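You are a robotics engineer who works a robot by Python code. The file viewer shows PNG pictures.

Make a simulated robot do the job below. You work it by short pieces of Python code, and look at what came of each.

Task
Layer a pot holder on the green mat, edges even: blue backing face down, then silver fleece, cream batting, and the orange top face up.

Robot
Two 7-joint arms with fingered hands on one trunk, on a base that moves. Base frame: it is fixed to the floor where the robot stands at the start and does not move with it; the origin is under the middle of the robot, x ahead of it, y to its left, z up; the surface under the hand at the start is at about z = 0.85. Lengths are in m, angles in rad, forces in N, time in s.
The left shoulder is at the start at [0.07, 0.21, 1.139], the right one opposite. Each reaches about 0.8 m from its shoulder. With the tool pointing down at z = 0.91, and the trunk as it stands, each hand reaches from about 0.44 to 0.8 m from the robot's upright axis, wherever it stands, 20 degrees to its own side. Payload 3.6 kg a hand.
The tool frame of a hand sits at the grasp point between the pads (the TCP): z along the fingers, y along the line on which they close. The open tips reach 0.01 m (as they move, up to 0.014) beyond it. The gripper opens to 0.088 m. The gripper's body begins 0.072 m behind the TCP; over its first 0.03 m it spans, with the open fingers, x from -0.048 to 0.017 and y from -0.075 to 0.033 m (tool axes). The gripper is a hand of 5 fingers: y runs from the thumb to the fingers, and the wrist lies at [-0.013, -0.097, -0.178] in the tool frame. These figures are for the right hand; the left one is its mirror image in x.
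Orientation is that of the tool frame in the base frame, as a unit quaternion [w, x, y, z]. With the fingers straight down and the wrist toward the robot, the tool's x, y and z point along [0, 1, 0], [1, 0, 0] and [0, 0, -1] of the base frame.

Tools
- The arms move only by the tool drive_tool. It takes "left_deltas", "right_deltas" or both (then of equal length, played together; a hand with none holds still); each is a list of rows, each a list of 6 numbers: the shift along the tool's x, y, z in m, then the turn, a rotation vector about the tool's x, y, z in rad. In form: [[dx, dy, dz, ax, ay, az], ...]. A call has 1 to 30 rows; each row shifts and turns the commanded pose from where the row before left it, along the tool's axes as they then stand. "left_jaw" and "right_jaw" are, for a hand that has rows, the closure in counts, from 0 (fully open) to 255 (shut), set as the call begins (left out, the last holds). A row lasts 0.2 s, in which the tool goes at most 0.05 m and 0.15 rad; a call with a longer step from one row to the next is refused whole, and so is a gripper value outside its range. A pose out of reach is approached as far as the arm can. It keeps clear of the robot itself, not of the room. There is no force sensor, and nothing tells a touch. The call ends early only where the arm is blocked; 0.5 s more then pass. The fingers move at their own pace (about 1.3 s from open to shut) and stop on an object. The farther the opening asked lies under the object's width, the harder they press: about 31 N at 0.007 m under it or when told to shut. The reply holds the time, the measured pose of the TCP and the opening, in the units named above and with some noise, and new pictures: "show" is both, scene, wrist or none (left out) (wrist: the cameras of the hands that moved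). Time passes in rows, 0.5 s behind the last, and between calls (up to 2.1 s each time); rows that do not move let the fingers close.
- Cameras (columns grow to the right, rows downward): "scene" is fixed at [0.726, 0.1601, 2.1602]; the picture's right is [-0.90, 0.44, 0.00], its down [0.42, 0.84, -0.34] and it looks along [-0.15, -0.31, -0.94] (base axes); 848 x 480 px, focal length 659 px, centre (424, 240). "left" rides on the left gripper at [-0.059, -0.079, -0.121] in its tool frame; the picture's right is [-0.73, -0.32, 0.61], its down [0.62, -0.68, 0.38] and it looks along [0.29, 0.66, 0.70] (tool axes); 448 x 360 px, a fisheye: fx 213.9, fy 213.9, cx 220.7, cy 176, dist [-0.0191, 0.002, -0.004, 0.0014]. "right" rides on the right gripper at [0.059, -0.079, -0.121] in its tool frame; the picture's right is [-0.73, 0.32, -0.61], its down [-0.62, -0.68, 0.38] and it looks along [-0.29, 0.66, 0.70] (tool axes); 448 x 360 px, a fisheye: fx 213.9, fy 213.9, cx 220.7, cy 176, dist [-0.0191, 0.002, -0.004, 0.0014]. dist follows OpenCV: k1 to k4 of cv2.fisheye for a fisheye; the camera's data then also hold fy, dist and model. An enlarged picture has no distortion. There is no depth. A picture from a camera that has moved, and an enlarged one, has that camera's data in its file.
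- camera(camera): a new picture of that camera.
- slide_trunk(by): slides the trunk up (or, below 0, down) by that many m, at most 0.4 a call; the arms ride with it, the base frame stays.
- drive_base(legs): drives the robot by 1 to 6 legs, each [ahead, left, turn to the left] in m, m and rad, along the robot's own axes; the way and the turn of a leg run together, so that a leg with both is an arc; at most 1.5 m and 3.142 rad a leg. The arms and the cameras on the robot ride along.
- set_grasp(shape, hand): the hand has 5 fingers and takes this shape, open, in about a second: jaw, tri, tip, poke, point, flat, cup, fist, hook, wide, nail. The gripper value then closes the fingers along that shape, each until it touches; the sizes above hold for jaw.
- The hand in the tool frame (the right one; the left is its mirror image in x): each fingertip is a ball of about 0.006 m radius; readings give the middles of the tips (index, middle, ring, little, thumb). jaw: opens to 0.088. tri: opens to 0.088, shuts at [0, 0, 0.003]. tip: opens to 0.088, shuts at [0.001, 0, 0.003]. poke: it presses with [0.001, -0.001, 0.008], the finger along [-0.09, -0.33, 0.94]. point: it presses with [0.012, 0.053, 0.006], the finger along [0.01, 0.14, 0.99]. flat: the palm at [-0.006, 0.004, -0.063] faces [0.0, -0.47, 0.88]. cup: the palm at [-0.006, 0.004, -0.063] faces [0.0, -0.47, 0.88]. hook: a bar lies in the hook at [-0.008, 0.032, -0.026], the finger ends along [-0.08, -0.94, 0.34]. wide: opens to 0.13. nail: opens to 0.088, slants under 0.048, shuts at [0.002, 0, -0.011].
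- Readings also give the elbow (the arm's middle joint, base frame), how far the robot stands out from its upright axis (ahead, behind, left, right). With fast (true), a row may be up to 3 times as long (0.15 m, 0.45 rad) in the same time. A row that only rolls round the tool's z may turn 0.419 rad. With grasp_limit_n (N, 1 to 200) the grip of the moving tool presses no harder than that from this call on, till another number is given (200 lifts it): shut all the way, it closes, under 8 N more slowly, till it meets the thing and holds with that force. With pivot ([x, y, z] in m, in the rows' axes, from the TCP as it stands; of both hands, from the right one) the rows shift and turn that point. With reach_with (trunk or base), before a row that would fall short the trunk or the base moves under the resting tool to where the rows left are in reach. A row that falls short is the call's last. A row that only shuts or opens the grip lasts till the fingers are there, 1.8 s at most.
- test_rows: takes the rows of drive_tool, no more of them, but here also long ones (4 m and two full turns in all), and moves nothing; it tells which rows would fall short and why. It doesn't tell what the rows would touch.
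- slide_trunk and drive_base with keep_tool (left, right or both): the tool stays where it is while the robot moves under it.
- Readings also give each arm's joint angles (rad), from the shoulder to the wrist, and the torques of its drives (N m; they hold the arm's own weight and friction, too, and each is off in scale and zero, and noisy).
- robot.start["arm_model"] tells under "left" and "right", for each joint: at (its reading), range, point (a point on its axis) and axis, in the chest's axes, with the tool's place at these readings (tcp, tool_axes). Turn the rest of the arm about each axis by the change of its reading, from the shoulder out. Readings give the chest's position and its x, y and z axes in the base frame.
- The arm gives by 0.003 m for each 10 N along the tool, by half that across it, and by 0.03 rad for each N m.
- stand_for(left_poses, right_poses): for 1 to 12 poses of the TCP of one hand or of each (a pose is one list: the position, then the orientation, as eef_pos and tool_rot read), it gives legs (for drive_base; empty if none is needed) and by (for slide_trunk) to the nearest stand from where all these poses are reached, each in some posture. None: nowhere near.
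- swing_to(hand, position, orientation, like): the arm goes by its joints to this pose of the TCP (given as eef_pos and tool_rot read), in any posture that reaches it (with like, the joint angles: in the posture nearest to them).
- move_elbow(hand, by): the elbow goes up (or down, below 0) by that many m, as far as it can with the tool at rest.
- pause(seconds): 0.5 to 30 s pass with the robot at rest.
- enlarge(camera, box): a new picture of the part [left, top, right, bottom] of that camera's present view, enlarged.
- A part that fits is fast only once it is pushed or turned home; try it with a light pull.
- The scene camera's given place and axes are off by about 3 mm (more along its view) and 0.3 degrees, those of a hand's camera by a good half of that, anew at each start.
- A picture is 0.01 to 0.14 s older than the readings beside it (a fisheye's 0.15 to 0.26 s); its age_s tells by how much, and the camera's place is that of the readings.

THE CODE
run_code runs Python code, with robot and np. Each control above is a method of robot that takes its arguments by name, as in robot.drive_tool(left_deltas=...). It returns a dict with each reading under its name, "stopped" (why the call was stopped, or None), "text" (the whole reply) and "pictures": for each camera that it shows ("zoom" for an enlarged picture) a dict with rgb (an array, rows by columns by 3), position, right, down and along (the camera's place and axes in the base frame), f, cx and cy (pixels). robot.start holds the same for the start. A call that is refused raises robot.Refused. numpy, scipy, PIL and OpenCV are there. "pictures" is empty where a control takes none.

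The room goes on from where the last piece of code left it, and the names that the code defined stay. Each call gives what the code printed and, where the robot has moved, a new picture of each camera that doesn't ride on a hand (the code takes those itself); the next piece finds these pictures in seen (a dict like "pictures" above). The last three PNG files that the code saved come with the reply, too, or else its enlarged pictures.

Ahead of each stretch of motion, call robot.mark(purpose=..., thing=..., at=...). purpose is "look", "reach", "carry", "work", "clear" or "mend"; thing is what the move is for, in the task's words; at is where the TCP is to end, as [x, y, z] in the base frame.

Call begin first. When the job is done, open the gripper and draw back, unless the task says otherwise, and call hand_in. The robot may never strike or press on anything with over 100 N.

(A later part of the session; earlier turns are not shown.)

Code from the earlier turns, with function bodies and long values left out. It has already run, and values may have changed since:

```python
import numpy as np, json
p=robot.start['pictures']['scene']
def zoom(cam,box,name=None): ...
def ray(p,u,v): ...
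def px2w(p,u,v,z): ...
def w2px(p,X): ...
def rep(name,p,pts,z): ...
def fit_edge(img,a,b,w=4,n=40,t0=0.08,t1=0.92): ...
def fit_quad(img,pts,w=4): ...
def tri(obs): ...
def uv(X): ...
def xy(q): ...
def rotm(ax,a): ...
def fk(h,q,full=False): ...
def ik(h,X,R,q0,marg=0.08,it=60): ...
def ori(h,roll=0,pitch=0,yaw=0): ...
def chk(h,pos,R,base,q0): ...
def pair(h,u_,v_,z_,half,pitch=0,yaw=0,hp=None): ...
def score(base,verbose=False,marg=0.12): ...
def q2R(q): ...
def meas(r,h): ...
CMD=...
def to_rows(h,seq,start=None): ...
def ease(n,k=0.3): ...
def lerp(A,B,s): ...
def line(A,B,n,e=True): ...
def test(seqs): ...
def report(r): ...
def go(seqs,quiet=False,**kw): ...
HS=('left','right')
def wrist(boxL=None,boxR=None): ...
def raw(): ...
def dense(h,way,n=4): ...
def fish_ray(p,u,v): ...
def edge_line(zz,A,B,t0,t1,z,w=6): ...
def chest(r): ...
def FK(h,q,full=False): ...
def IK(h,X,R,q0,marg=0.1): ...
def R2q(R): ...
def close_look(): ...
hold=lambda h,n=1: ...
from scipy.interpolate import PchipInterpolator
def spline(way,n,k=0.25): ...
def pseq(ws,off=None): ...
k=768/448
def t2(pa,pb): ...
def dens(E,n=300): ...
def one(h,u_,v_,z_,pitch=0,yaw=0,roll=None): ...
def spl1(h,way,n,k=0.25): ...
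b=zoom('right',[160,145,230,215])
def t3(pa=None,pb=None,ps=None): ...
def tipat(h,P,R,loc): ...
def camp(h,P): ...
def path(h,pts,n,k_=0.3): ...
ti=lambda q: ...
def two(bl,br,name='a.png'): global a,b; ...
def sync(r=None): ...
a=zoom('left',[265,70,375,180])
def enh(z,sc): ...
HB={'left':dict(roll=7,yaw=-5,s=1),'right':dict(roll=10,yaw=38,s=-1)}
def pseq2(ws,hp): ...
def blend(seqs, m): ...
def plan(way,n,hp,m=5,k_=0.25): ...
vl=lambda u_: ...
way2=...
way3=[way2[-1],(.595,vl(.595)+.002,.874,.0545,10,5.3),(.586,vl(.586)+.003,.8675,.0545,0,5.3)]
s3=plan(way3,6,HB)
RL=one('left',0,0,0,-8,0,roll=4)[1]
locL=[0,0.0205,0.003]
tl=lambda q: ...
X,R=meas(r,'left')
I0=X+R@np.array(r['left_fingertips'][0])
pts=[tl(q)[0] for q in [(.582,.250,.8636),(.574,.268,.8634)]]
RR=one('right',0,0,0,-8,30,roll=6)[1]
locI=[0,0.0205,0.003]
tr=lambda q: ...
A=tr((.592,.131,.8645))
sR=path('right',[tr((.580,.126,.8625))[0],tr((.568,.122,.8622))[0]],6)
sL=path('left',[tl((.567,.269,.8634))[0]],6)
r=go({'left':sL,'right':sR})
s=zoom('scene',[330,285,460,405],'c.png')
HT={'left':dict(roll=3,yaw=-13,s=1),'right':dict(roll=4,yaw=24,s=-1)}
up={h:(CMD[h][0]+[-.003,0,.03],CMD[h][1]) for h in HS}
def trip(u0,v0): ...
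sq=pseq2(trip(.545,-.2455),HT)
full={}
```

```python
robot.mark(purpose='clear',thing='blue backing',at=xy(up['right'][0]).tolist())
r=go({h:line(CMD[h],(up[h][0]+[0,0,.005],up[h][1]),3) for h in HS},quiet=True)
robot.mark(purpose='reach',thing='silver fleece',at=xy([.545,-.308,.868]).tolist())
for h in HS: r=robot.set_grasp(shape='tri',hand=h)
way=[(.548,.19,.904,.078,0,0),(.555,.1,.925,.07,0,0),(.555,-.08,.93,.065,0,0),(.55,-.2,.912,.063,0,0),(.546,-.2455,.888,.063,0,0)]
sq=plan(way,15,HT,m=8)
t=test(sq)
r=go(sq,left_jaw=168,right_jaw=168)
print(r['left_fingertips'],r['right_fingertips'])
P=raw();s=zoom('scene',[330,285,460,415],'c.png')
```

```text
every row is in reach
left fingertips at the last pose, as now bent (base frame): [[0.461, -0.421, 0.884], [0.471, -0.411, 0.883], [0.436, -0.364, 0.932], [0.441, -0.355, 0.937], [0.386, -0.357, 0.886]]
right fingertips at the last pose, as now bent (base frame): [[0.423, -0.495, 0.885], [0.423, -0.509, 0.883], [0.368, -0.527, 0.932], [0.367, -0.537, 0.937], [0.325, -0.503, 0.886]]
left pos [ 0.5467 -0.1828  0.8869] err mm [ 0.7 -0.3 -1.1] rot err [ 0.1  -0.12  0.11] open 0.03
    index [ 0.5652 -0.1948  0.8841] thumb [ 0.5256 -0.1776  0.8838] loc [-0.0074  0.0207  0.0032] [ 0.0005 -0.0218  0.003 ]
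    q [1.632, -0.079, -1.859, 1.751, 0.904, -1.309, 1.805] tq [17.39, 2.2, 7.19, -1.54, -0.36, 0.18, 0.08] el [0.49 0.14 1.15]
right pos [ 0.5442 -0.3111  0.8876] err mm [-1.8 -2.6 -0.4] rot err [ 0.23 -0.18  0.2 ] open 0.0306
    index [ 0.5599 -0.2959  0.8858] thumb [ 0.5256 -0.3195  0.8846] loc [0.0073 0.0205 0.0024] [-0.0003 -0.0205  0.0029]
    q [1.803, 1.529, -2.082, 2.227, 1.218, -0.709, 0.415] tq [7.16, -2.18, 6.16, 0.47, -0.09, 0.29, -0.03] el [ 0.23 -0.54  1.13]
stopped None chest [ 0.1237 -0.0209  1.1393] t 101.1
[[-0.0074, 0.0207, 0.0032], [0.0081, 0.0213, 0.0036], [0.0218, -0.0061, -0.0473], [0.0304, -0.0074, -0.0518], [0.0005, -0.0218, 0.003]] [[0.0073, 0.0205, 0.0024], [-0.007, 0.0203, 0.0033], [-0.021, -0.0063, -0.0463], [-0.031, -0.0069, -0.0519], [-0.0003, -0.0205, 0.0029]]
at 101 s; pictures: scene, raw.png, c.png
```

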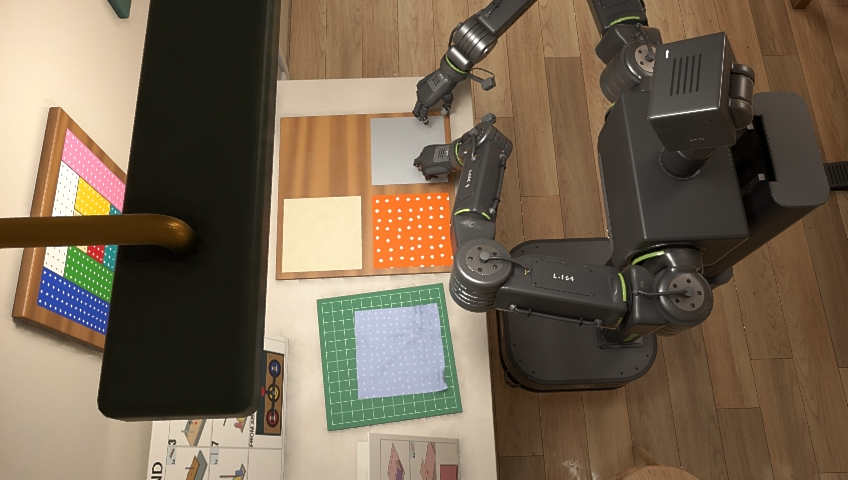

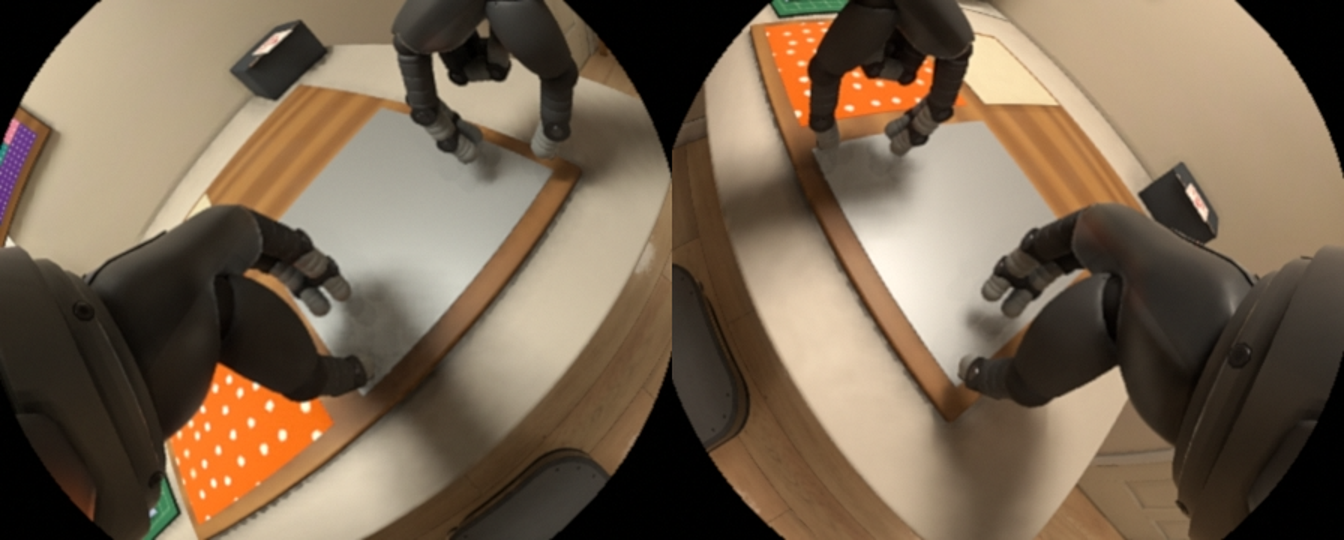

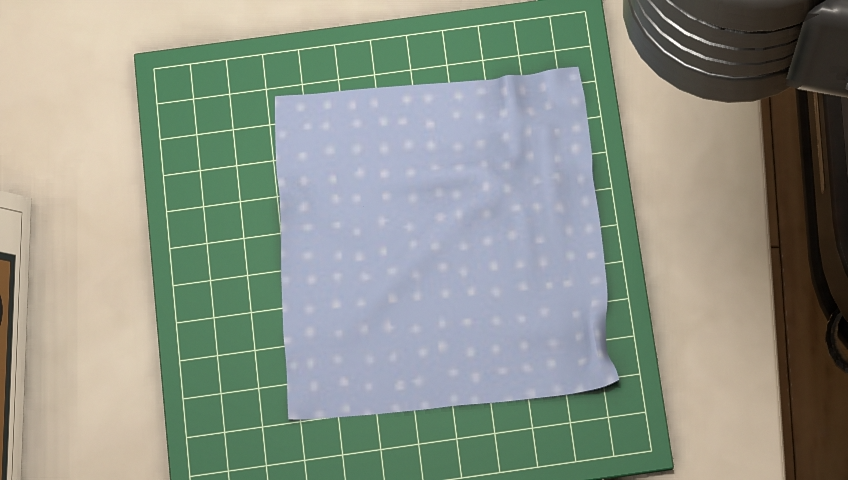

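```python
BLUE=np.array([uv(px2w(s,*q,.856)) for q in [(275,96),(579,67),(620,382),(288,419)]]);print(BLUE,BLUE.mean(0))
qb_=fit_quad(s['rgb'],[(275,96),(579,67),(614,387),(288,419)],5);B2=np.array([uv(px2w(s,*q,.856)) for q in qb_]);print(B2,B2.mean(0))
e=np.roll(B2,-1,0)-B2;print(np.linalg.norm(e,axis=1),np.degrees(np.arctan2(e[:,1],e[:,0])))
GP={'left':np.array([.5475,-.1835,.8665]),'right':np.array([.5485,-.3045,.8665])}
r=go({h:line(CMD[h],(GP[h],CMD[h][1]),5) for h in HS})
two([175,165,285,275],[163,165,273,275]);two([265,40,400,140],[70,55,180,155],'b.png')
```

```text
[[0.7262 0.1129 0.856 ]
 [0.5589 0.1041 0.856 ]
 [0.5461 0.2754 0.856 ]
 [0.721  0.2866 0.856 ]] [0.6381 0.1947 0.856 ]
[[0.728  0.1132 0.856 ]
 [0.5577 0.1053 0.856 ]
 [0.547  0.2791 0.856 ]
 [0.721  0.2884 0.856 ]] [0.6384 0.1965 0.856 ]
[0.1706 0.1741 0.1742 0.1753] [-177.3475   93.5048    3.0582  -87.6922]
left pos [ 0.5471 -0.182   0.8693] err mm [-0.4  1.5  2.8] rot err [ 0.1  -0.13 -0.04] open 0.0305
    index [ 0.5656 -0.194   0.8665] thumb [ 0.526  -0.1767  0.8662] loc [-0.0074  0.0207  0.0032] [ 0.0005 -0.0218  0.003 ]
    q [1.473, -0.054, -1.777, 1.728, 0.778, -1.391, 1.719] tq [11.13, -0.13, 2.42, -0.57, 0.8, 0.11, -0.01] el [0.5  0.14 1.1 ]
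right pos [ 0.5469 -0.3055  0.8692] err mm [-1.6 -1.   2.7] rot err [ 0.1  -0.5   0.11] open 0.031
    index [ 0.5626 -0.2903  0.8675] thumb [ 0.5265 -0.3149  0.8682] loc [0.0073 0.0205 0.0024] [-0.0003 -0.0225  0.0008]
    q [1.756, 1.489, -2.103, 2.204, 1.143, -0.651, 0.476] tq [4.27, -3.0, 3.37, 0.49, 0.0, -0.15, 0.04] el [ 0.24 -0.53  1.13]
stopped None chest [ 0.1229 -0.0191  1.1387] t 102.7
at 103 s; pictures: scene, a.png, b.png
```

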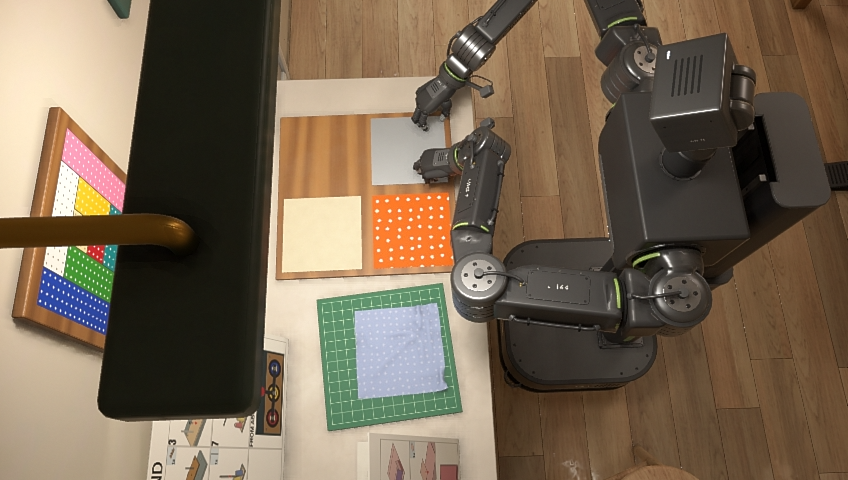

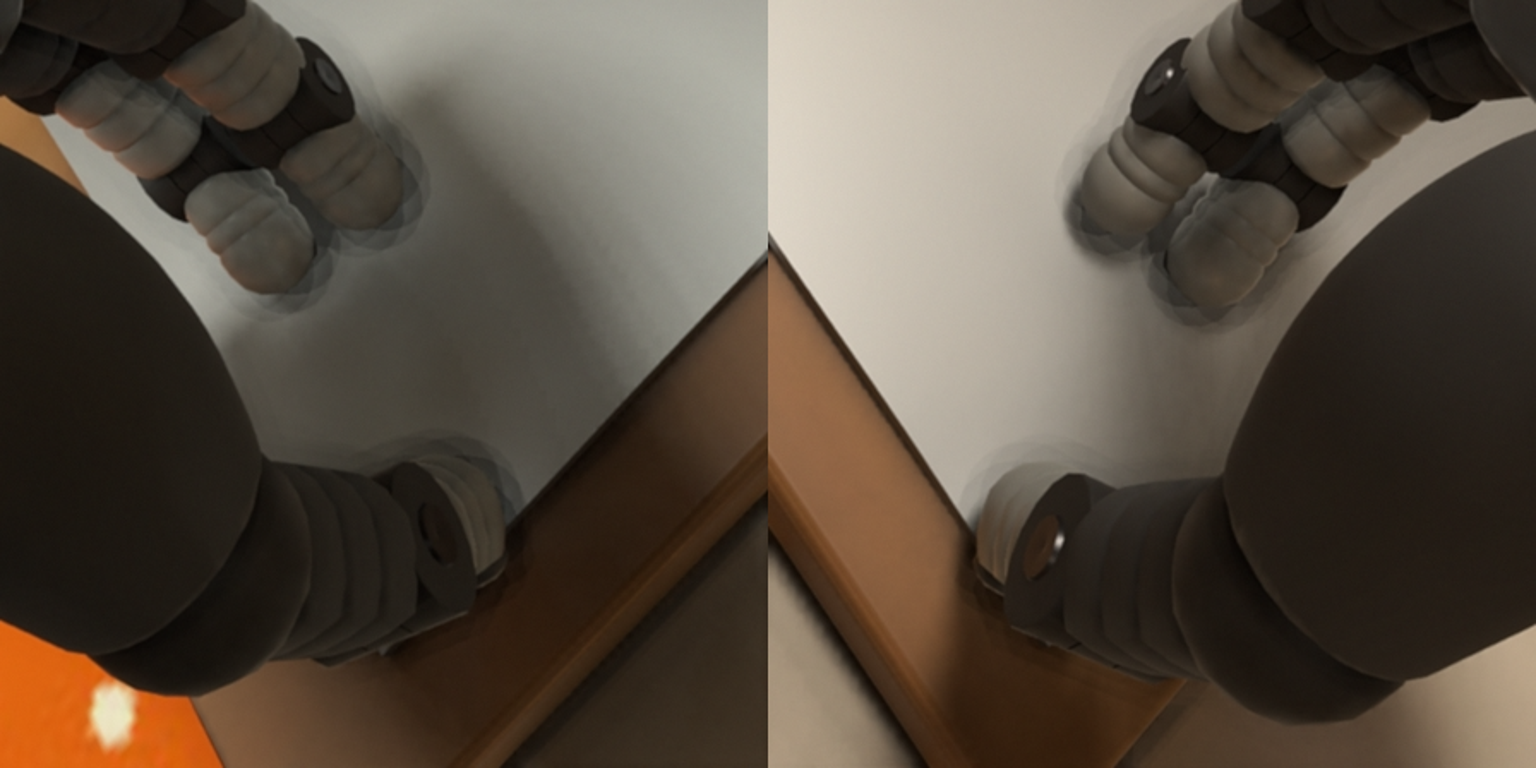

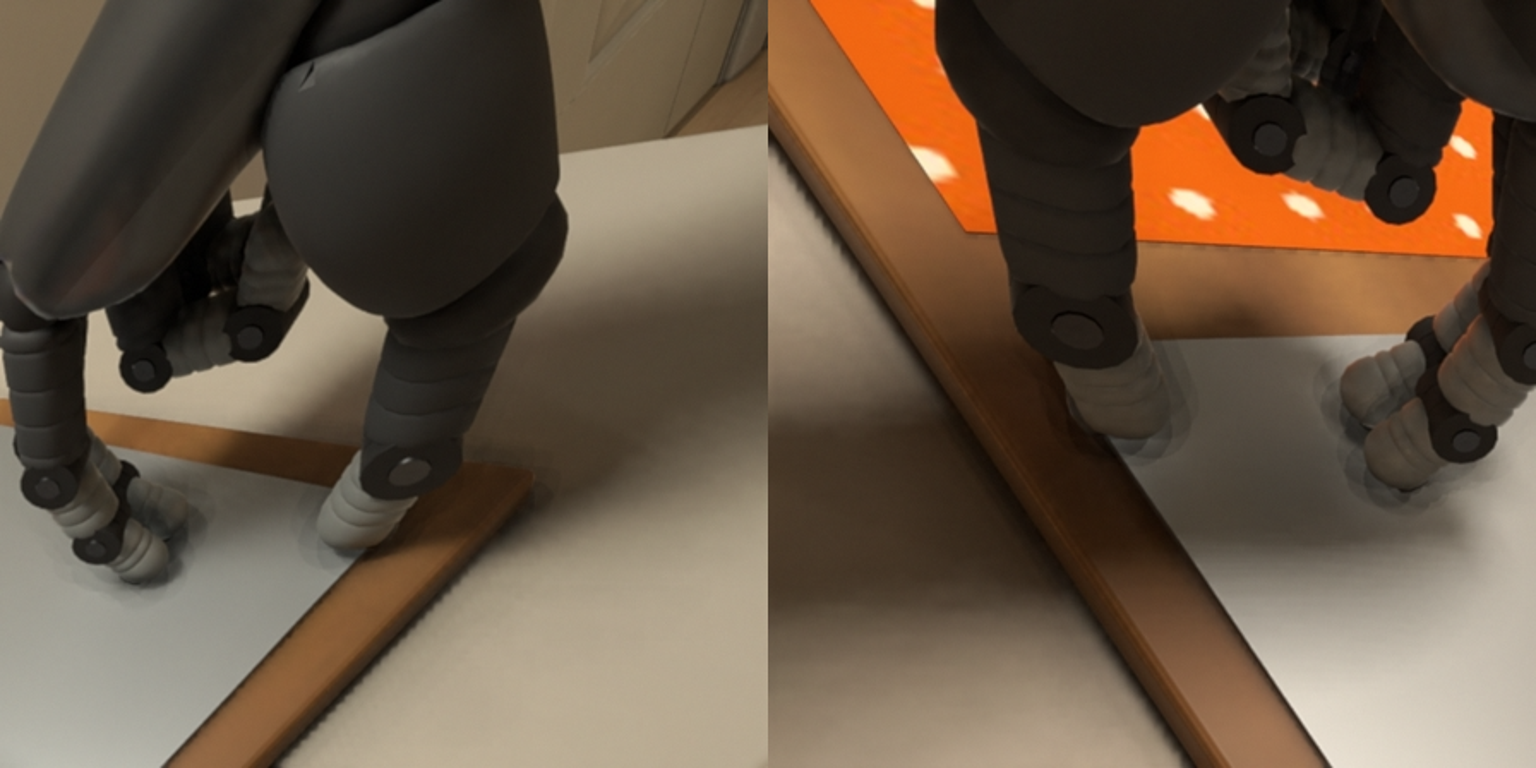

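```python
dv={'left':np.array([0,-.003,.0007]),'right':np.array([0,.005,0])}
sq={h:[(CMD[h][0]+dv[h]*w,CMD[h][1]) for w in (.5,.85,1,1,1)] for h in HS}
r=go(sq,left_jaw=255,right_jaw=255,grasp_limit_n=10)
print(r['left_fingertips'],r['right_fingertips'])
two([175,165,285,275],[163,165,273,275]);two([265,40,400,140],[70,55,180,155],'b.png');P=raw()
```

```text
left pos [ 0.5486 -0.1876  0.8702] err mm [ 1.1 -1.1  3. ] rot err [ 0.1  -0.13 -0.04] open 0.0001
    index [ 0.5481 -0.1959  0.867 ] thumb [ 0.5347 -0.1838  0.8668] loc [-0.0081  0.0014  0.0036] [ 0.0007 -0.0144  0.0033]
    q [1.471, -0.065, -1.773, 1.712, 0.782, -1.389, 1.714] tq [11.75, 0.05, 2.18, 0.12, 1.06, -0.1, -0.06] el [0.49 0.14 1.1 ]
right pos [ 0.5473 -0.2998  0.8713] err mm [-1.2 -0.3  4.8] rot err [ 0.1  -0.5   0.19] open 0.0
    index [ 0.5466 -0.2913  0.8676] thumb [ 0.5384 -0.3033  0.8665] loc [0.0077 0.0028 0.0043] [ 0.0001 -0.0096  0.0047]
    q [1.754, 1.478, -2.098, 2.213, 1.126, -0.658, 0.503] tq [3.16, -0.87, 1.91, 0.13, -0.11, -0.53, -0.06] el [ 0.25 -0.53  1.14]
stopped None chest [ 0.1231 -0.0189  1.1385] t 104.3
[[-0.0081, 0.0014, 0.0036], [0.006, 0.0004, 0.0036], [0.0218, -0.0061, -0.0473], [0.0304, -0.0074, -0.0518], [0.0007, -0.0144, 0.0033]] [[0.0077, 0.0028, 0.0043], [-0.0069, 0.0042, 0.0045], [-0.021, -0.0063, -0.0463], [-0.031, -0.0069, -0.0519], [0.0001, -0.0096, 0.0047]]
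at 104 s; pictures: scene, a.png, b.png, raw.png
```

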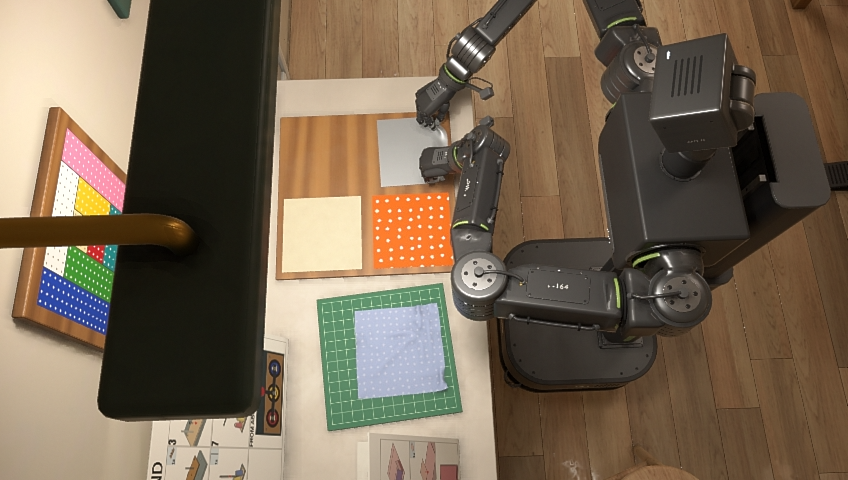

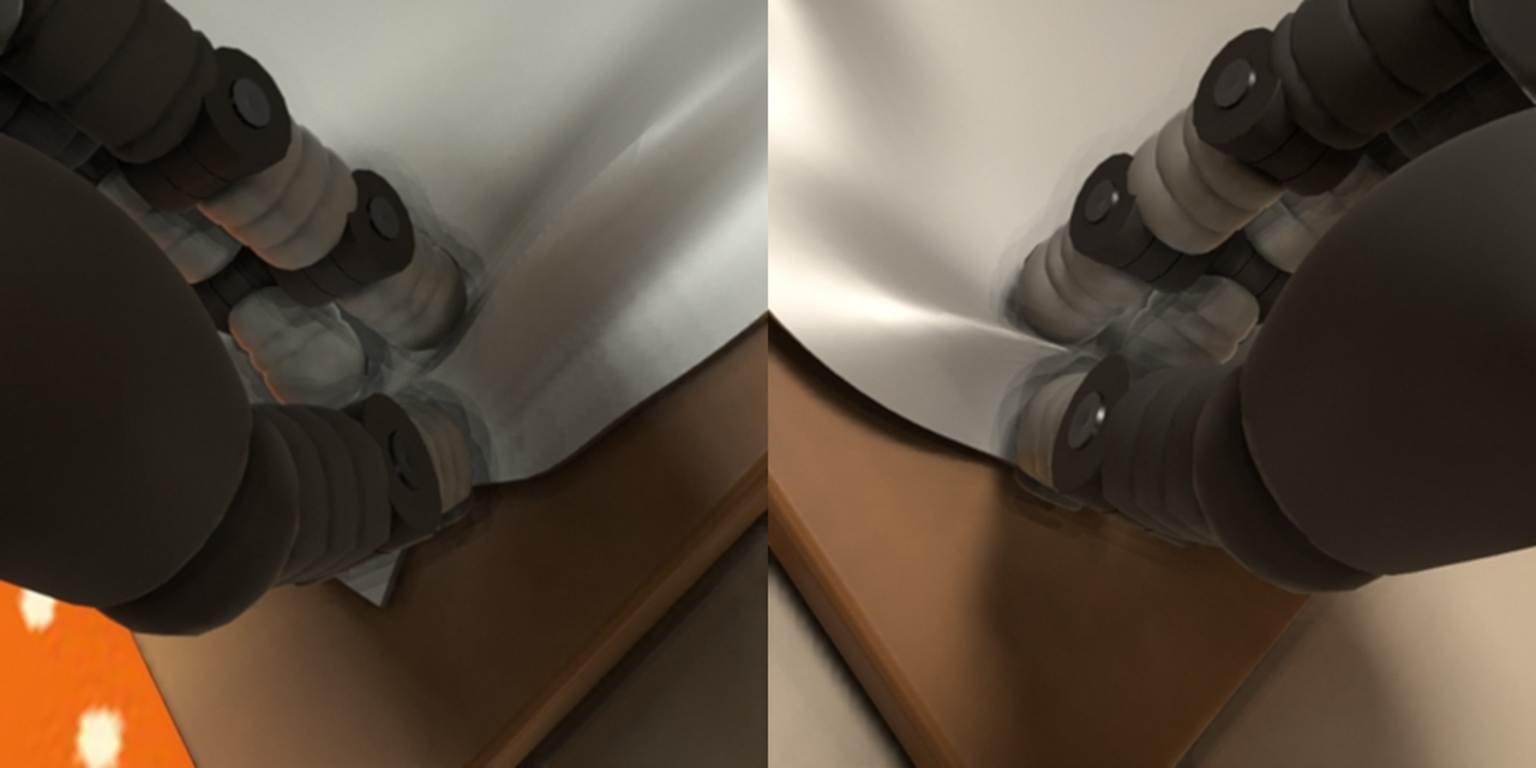

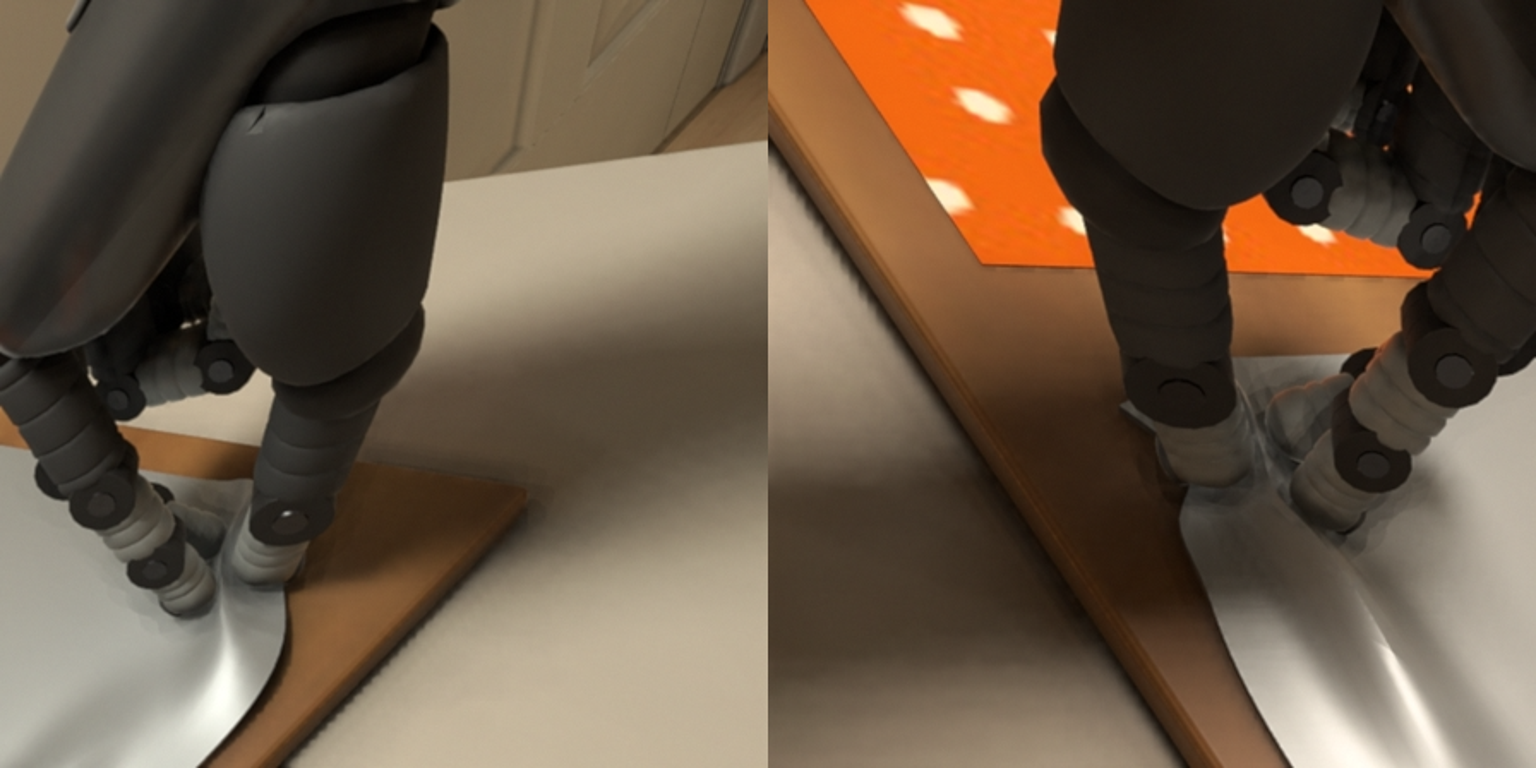

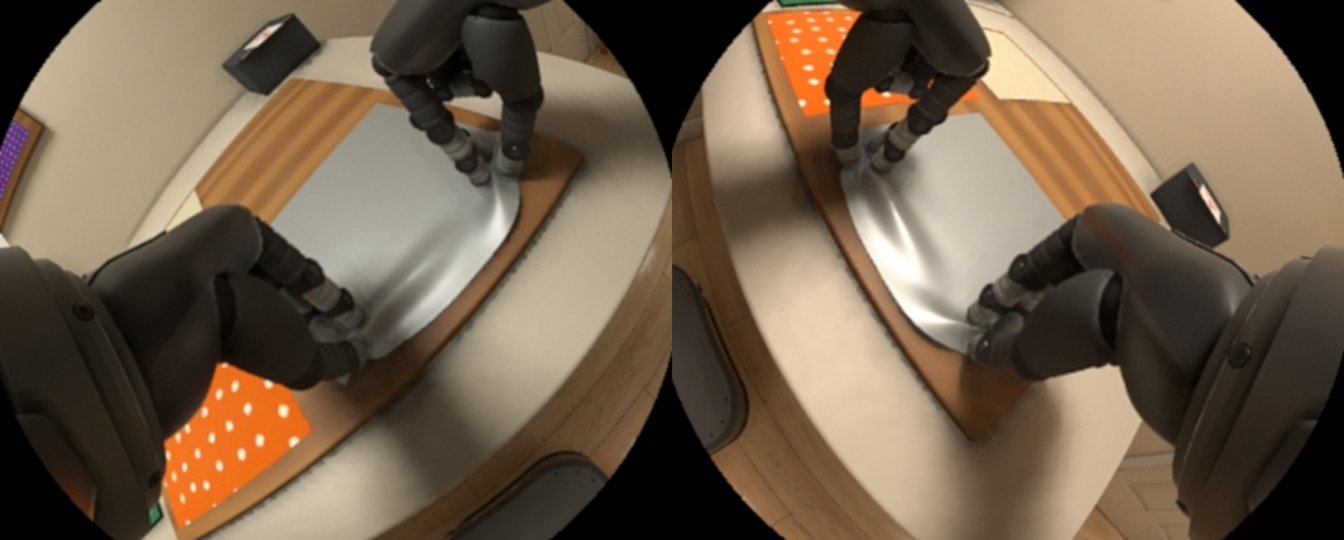

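```python
s=zoom('scene',[360,105,470,200],'c.png')
def corner(z,c,d1,d2,L=150,w=8,zz=.8595):
    # corner from two fitted edges; c pixel guess, d1, d2 pixel points further along the two edges
    E=[fit_edge(z['rgb'],c,d,w,40,.08,.95) for d in (d1,d2)]
    (m1,u1),(m2,u2)=E;t=np.linalg.solve(np.c_[u1,-u2],m2-m1);q=m1+t[0]*u1
    return uv(px2w(z,*q,zz)),q
s0=zoom('scene',[360,105,470,200]);f_=s0['f']/659.4
def sp(z,q): return w2px(z,px2w(p,*q,.86))
cFR,q1=corner(s,sp(s,(377.5,120)),sp(s,(380,186)),sp(s,(410,118)));cFL,q2=corner(s,sp(s,(380,186.5)),sp(s,(377.5,120)),sp(s,(415,185)))
print(cFR,cFL,q1,q2,np.linalg.norm(cFR-cFL))
G0={h:[CMD[h][0].copy(),CMD[h][1].copy()] for h in HS};M0={h:meas(r,h) for h in HS};C0=(cFR,cFL)
robot.mark(purpose='carry',thing='silver fleece',at=xy([.56,-.3,.92]).tolist())
r=go({h:line(CMD[h],(CMD[h][0]+[.012,0,.05],CMD[h][1]),6) for h in HS})
print(r['left_fingertips'],r['right_fingertips'])
two([175,165,285,275],[163,165,273,275]);P=raw()
```

```text
[ 0.6724 -0.3231  0.8595] [ 0.6665 -0.1584  0.8595] [230.6252  76.4741] [252.289  413.8344] 0.16482993536737597
left pos [ 0.5592 -0.1865  0.9163] err mm [-0.3 -0.  -0.9] rot err [ 0.34 -0.02 -0.05] open 0.0001
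    index [ 0.5574 -0.1949  0.9135] thumb [ 0.5485 -0.1828  0.9133] loc [-0.0084  0.0002  0.0032] [ 0.0014 -0.0112  0.0029]
    q [1.567, -0.052, -1.712, 1.717, 0.89, -1.405, 1.667] tq [18.25, 0.98, 7.46, -0.89, -0.37, 0.08, 0.07] el [0.5  0.15 1.13]
right pos [ 0.5596 -0.3007  0.917 ] err mm [-0.9 -1.2  0.5] rot err [ 0.12 -0.14  0.28] open 0.0
    index [ 0.5577 -0.2918  0.9133] thumb [ 0.5525 -0.3038  0.914 ] loc [0.0086 0.0019 0.0043] [-0.0001 -0.0078  0.003 ]
    q [1.827, 1.482, -2.009, 2.213, 1.29, -0.778, 0.422] tq [8.72, -2.99, 6.4, 0.02, -0.13, 0.18, -0.03] el [ 0.24 -0.53  1.14]
stopped None chest [ 0.1237 -0.0211  1.1421] t 106.1
[[-0.0084, 0.0002, 0.0032], [0.0089, 0.0009, 0.0032], [0.0208, -0.0049, -0.0553], [0.0308, -0.005, -0.0589], [0.0014, -0.0112, 0.0029]] [[0.0086, 0.0019, 0.0043], [-0.0078, 0.004, 0.0041], [-0.0201, -0.0035, -0.0546], [-0.0311, -0.0043, -0.059], [-0.0001, -0.0078, 0.003]]
at 106 s; pictures: scene, c.png, a.png, raw.png
```

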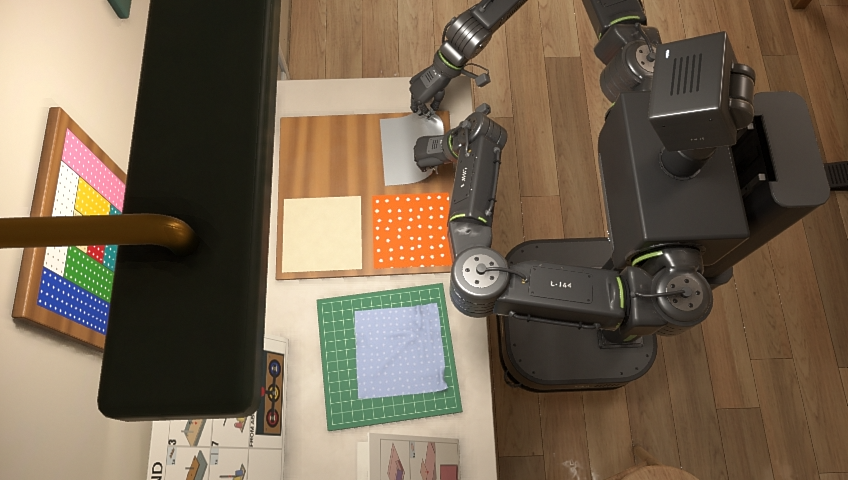

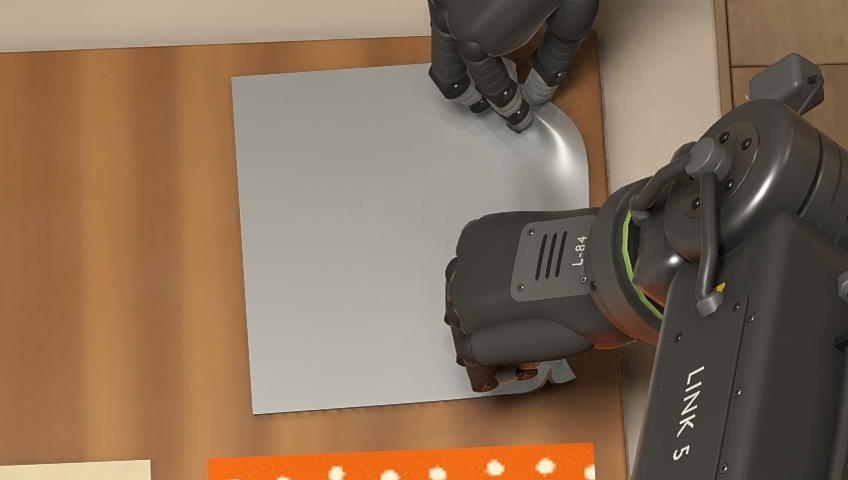

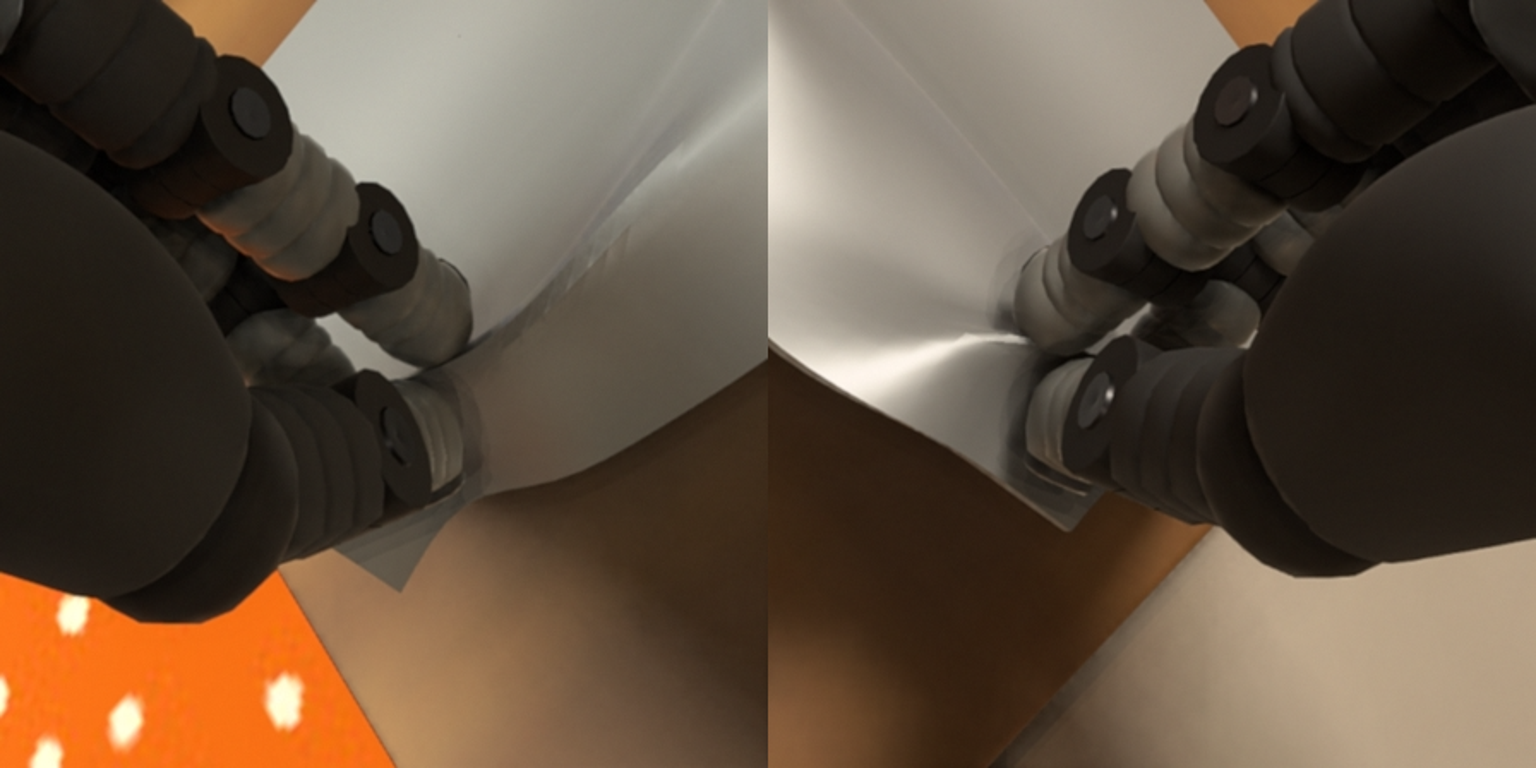

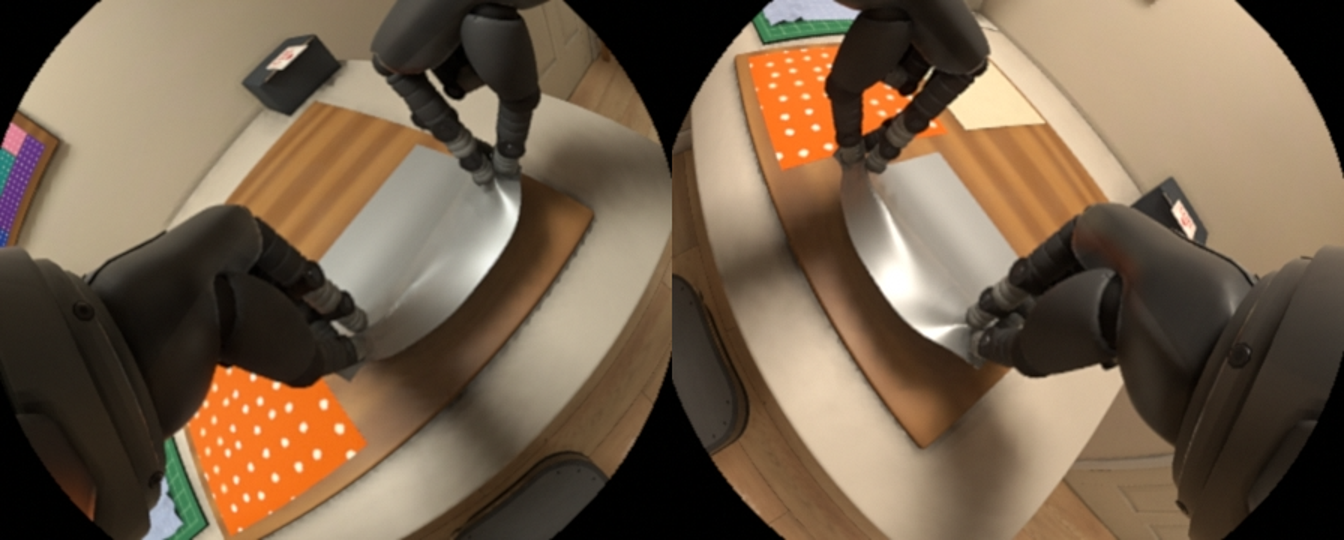

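```python
def gpose(h,u_,v_,z_,pitch=0,yaw=0,spread=0):
    mid=(G0['left'][0]+G0['right'][0])/2;Rm=rotm([0,0,1],np.radians(yaw))@rotm([0,1,0],-np.radians(pitch))
    d=G0[h][0]-mid+np.array([0,spread*(1 if h=='left' else -1),0])
    return np.array([u_,v_,z_])+Rm@d,Rm@G0[h][1]
def gspl(way,n,k_=0.25):
    W=np.array(way,float);d=np.r_[0,np.cumsum(np.linalg.norm(np.diff(W[:,:3],axis=0),axis=1)+0.001*np.abs(np.diff(W[:,3:5],axis=0)).sum(1)+1e-6)];f=PchipInterpolator(d/d[-1],W)
    return {h:[gpose(h,*f(s_)) for s_ in ease(n,k_)] for h in HS}
def target(C0,cen,ang,side=.1646):
    fm=(C0[0]+C0[1])/2;e=C0[1]-C0[0];a0=np.degrees(np.arctan2(e[1],e[0]))-90
    ft=np.array([cen[0]+side/2*np.cos(np.radians(ang)),cen[1]+side/2*np.sin(np.radians(ang)),0]);mid=(G0['left'][0]+G0['right'][0])/2
    d=mid-fm;d[2]=0;m=ft+rotm([0,0,1],np.radians(ang-a0))@d
    return m[0],m[1],ang-a0,ft
CEN=(.6384,.1965);ANG=2.9
tu,tv,ty,ft_=target(C0,CEN,ANG);mid=(G0['left'][0]+G0['right'][0])/2;print(tu,tv,ty,ft_,mid)
vl=lambda u_:tv+(u_-tu)*np.tan(np.radians(ANG))
way=[(mid[0]+.012,mid[1],mid[2]+.05,0,0),(mid[0]+.045,mid[1],.985,6,0),(.625,mid[1]+.05,1.04,10,0),(.66,0,1.05,10,.4),(.685,.15,1.04,10,ty),(.69,vl(.69),1.025,10,ty)]
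sq=gspl(way,22)
ex=gspl([way[-1],(.66,vl(.66),.95,6,ty),(tu,tv,.868,0,ty)],6)
t=test({h:sq[h]+ex[h] for h in HS})
if t.get('every row is in reach') is not None:
    robot.mark(purpose='carry',thing='silver fleece',at=xy(sq['right'][-1][0]).tolist())
    r=go(sq);P=raw();s=zoom('scene',[330,270,470,410],'c.png')
```

```text
0.5991938215627104 0.196598054883668 0.8484142759566935 [0.7206 0.2007 0.    ] [ 0.548  -0.243   0.8669]
every row is in reach
left fingertips at the last pose, as now bent (base frame): [[0.645, -0.015, 0.865], [0.656, -0.002, 0.864], [0.66, 0.013, 0.922], [0.666, 0.022, 0.925], [0.641, -0.001, 0.865]]
right fingertips at the last pose, as now bent (base frame): [[0.607, -0.106, 0.866], [0.61, -0.122, 0.865], [0.601, -0.139, 0.923], [0.6, -0.149, 0.926], [0.597, -0.114, 0.867]]
left pos [0.6886 0.2569 1.0261] err mm [ 0.  -0.8  0.8] rot err [0.21 0.06 0.1 ] open 0.0001
    index [0.6875 0.2485 1.0231] thumb [0.6786 0.2605 1.0214] loc [-0.0084  0.0002  0.0032] [ 0.0014 -0.0112  0.0029]
    q [2.025, 1.176, -1.972, 1.92, 1.265, -0.834, 0.686] tq [13.58, -4.87, 7.32, -2.13, -0.13, 0.5, 0.07] el [0.33 0.47 1.19]
right pos [0.691  0.1426 1.0267] err mm [-0.4 -2.1  2. ] rot err [ 0.14 -0.15  0.02] open 0.0
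    index [0.6897 0.1515 1.0228] thumb [0.6845 0.1395 1.0225] loc [0.0086 0.0019 0.0043] [-0.0001 -0.0078  0.003 ]
    q [1.874, -0.01, -1.796, 1.391, 1.162, -0.979, 1.19] tq [18.19, 3.29, 6.09, -1.37, -0.45, 0.02, -0.02] el [ 0.49 -0.2   1.22]
stopped None chest [ 0.1244 -0.0163  1.1403] t 111.9
at 112 s; pictures: scene, raw.png, c.png
```

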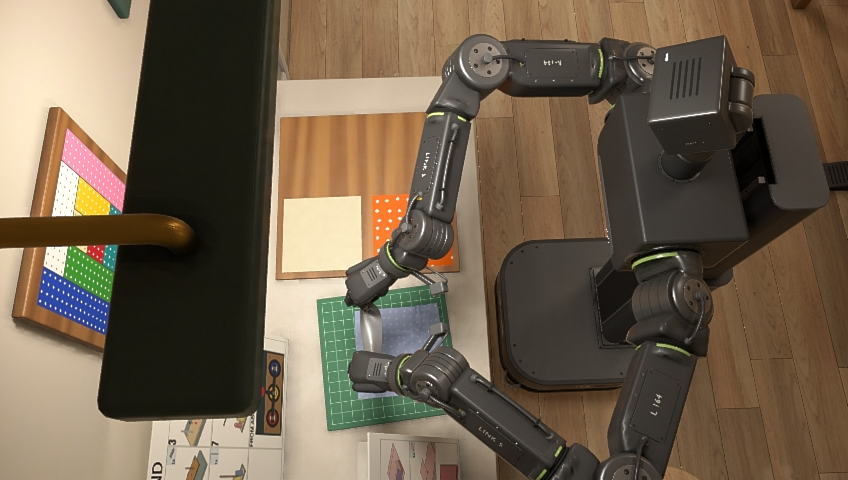

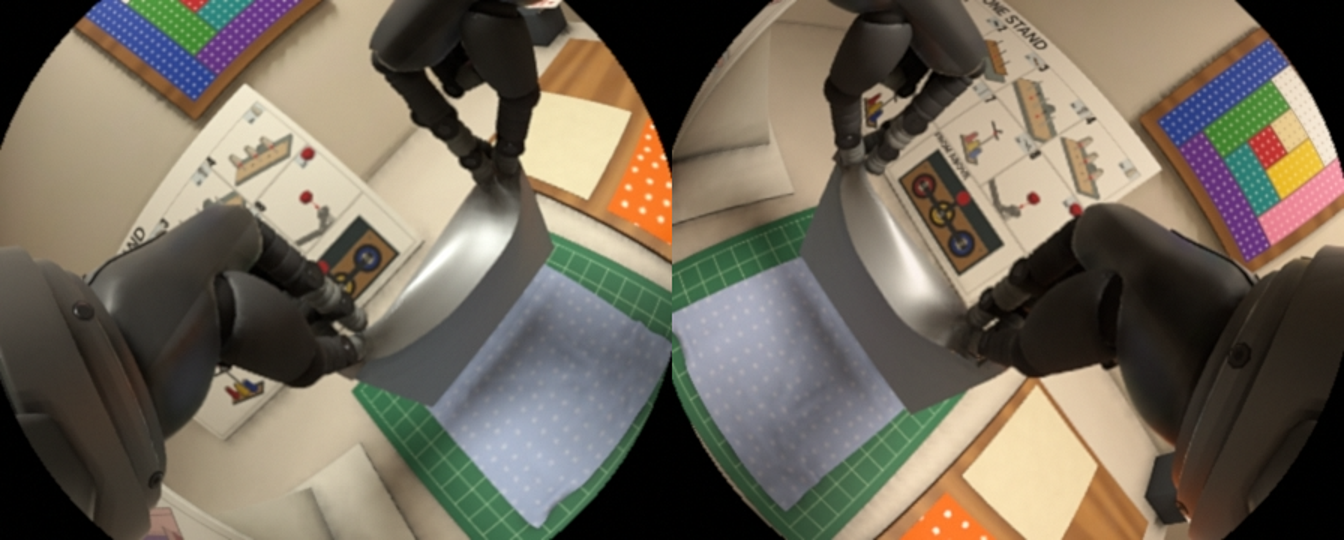

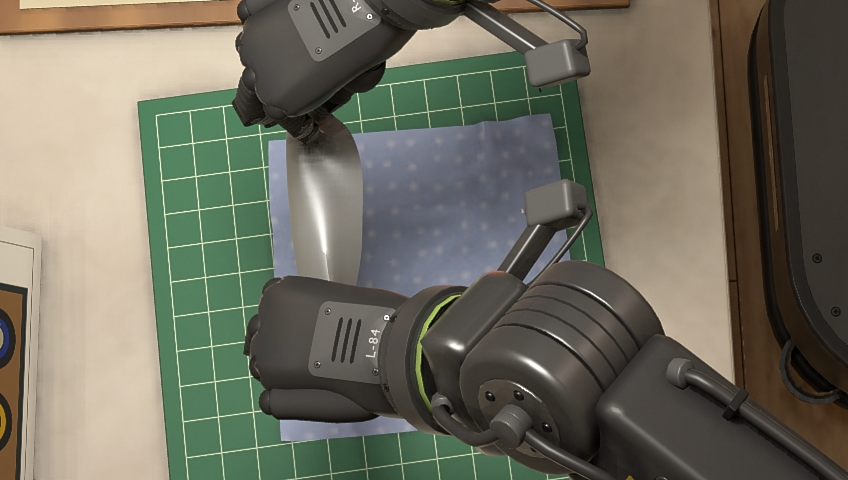

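```python
two([260,135,400,295],[60,140,200,300])
print(a['f'],b['f'])
```

```text
376.0 406.9
at 112 s; pictures: a.png
```

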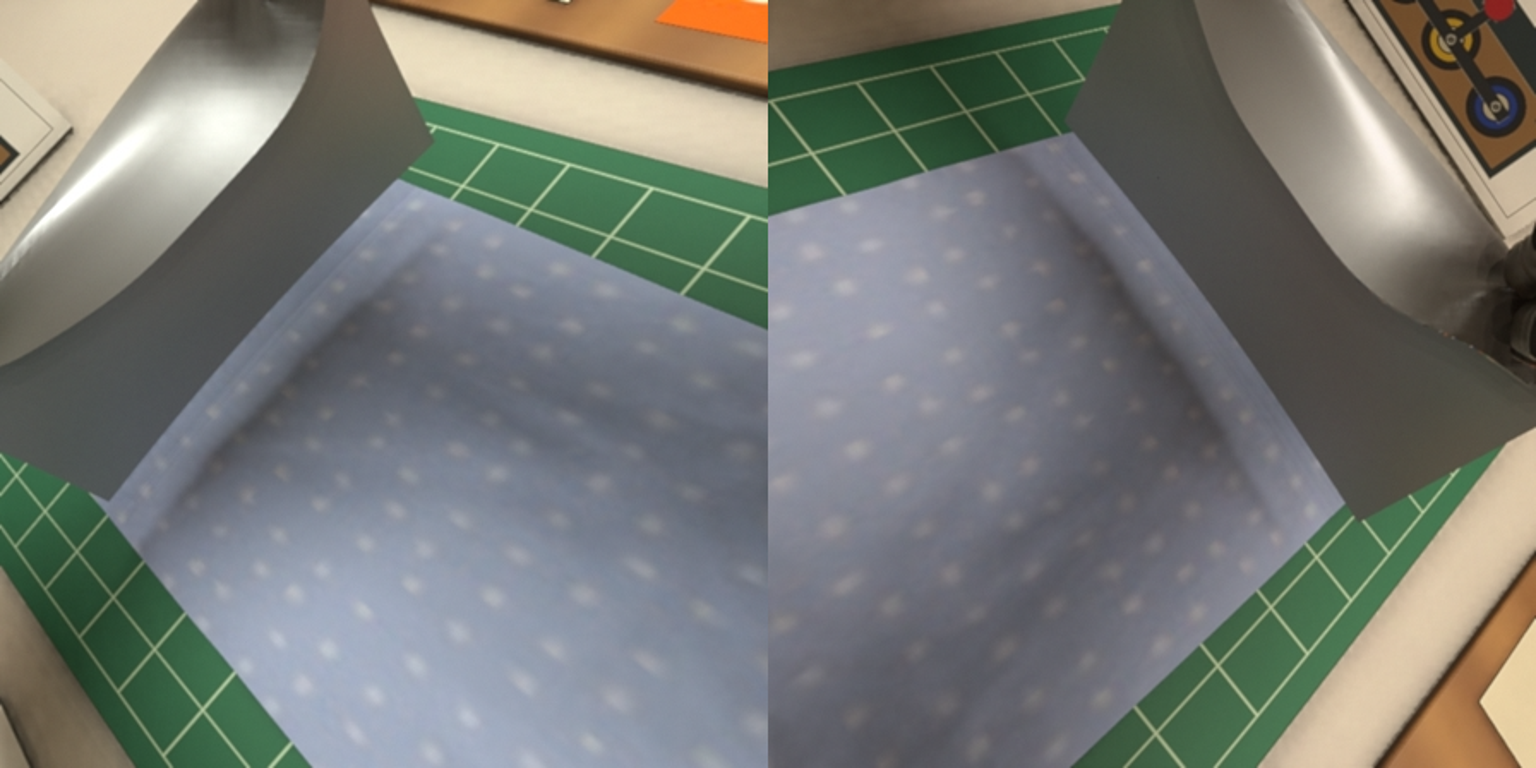

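```python
print('bottom R',*t3((434,142),(1363,521)));print('bottom L',*t3((108,501),(1066,122)))
print('blue right side L',uv(px2w(a,402/k,180/k,.8555)),uv(px2w(a,765/k,328/k,.8555)),'R',uv(px2w(b,(1342-768)/k,503/k,.8555)),uv(px2w(b,(1075-768)/k,765/k,.8555)))
print('blue left side L',uv(px2w(a,105/k,510/k,.8555)),uv(px2w(a,308/k,765/k,.8555)),'R',uv(px2w(b,(1072-768)/k,132/k,.8555)),uv(px2w(b,2/k,215/k,.8555)))
print([uv(px2w(s,*q,.8555)) for q in [(269,141),(281,441),(550,114)]])
```

```text
bottom R [0.6975 0.1089 0.8817] [1. 1.]
bottom L [0.6886 0.2821 0.8753] [0.3 0.3]
blue right side L [0.7066 0.1161 0.8555] [0.6138 0.1119 0.8555] R [0.7081 0.1142 0.8555] [0.6145 0.1088 0.8555]
blue left side L [0.6948 0.2899 0.8555] [0.6074 0.2867 0.8555] R [0.6973 0.2873 0.8555] [0.6178 0.2841 0.8555]
[array([0.726 , 0.1131, 0.8555]), array([0.7208, 0.2868, 0.8555]), array([0.5593, 0.1041, 0.8555])]
at 112 s; pictures: none, as the robot has not moved
```

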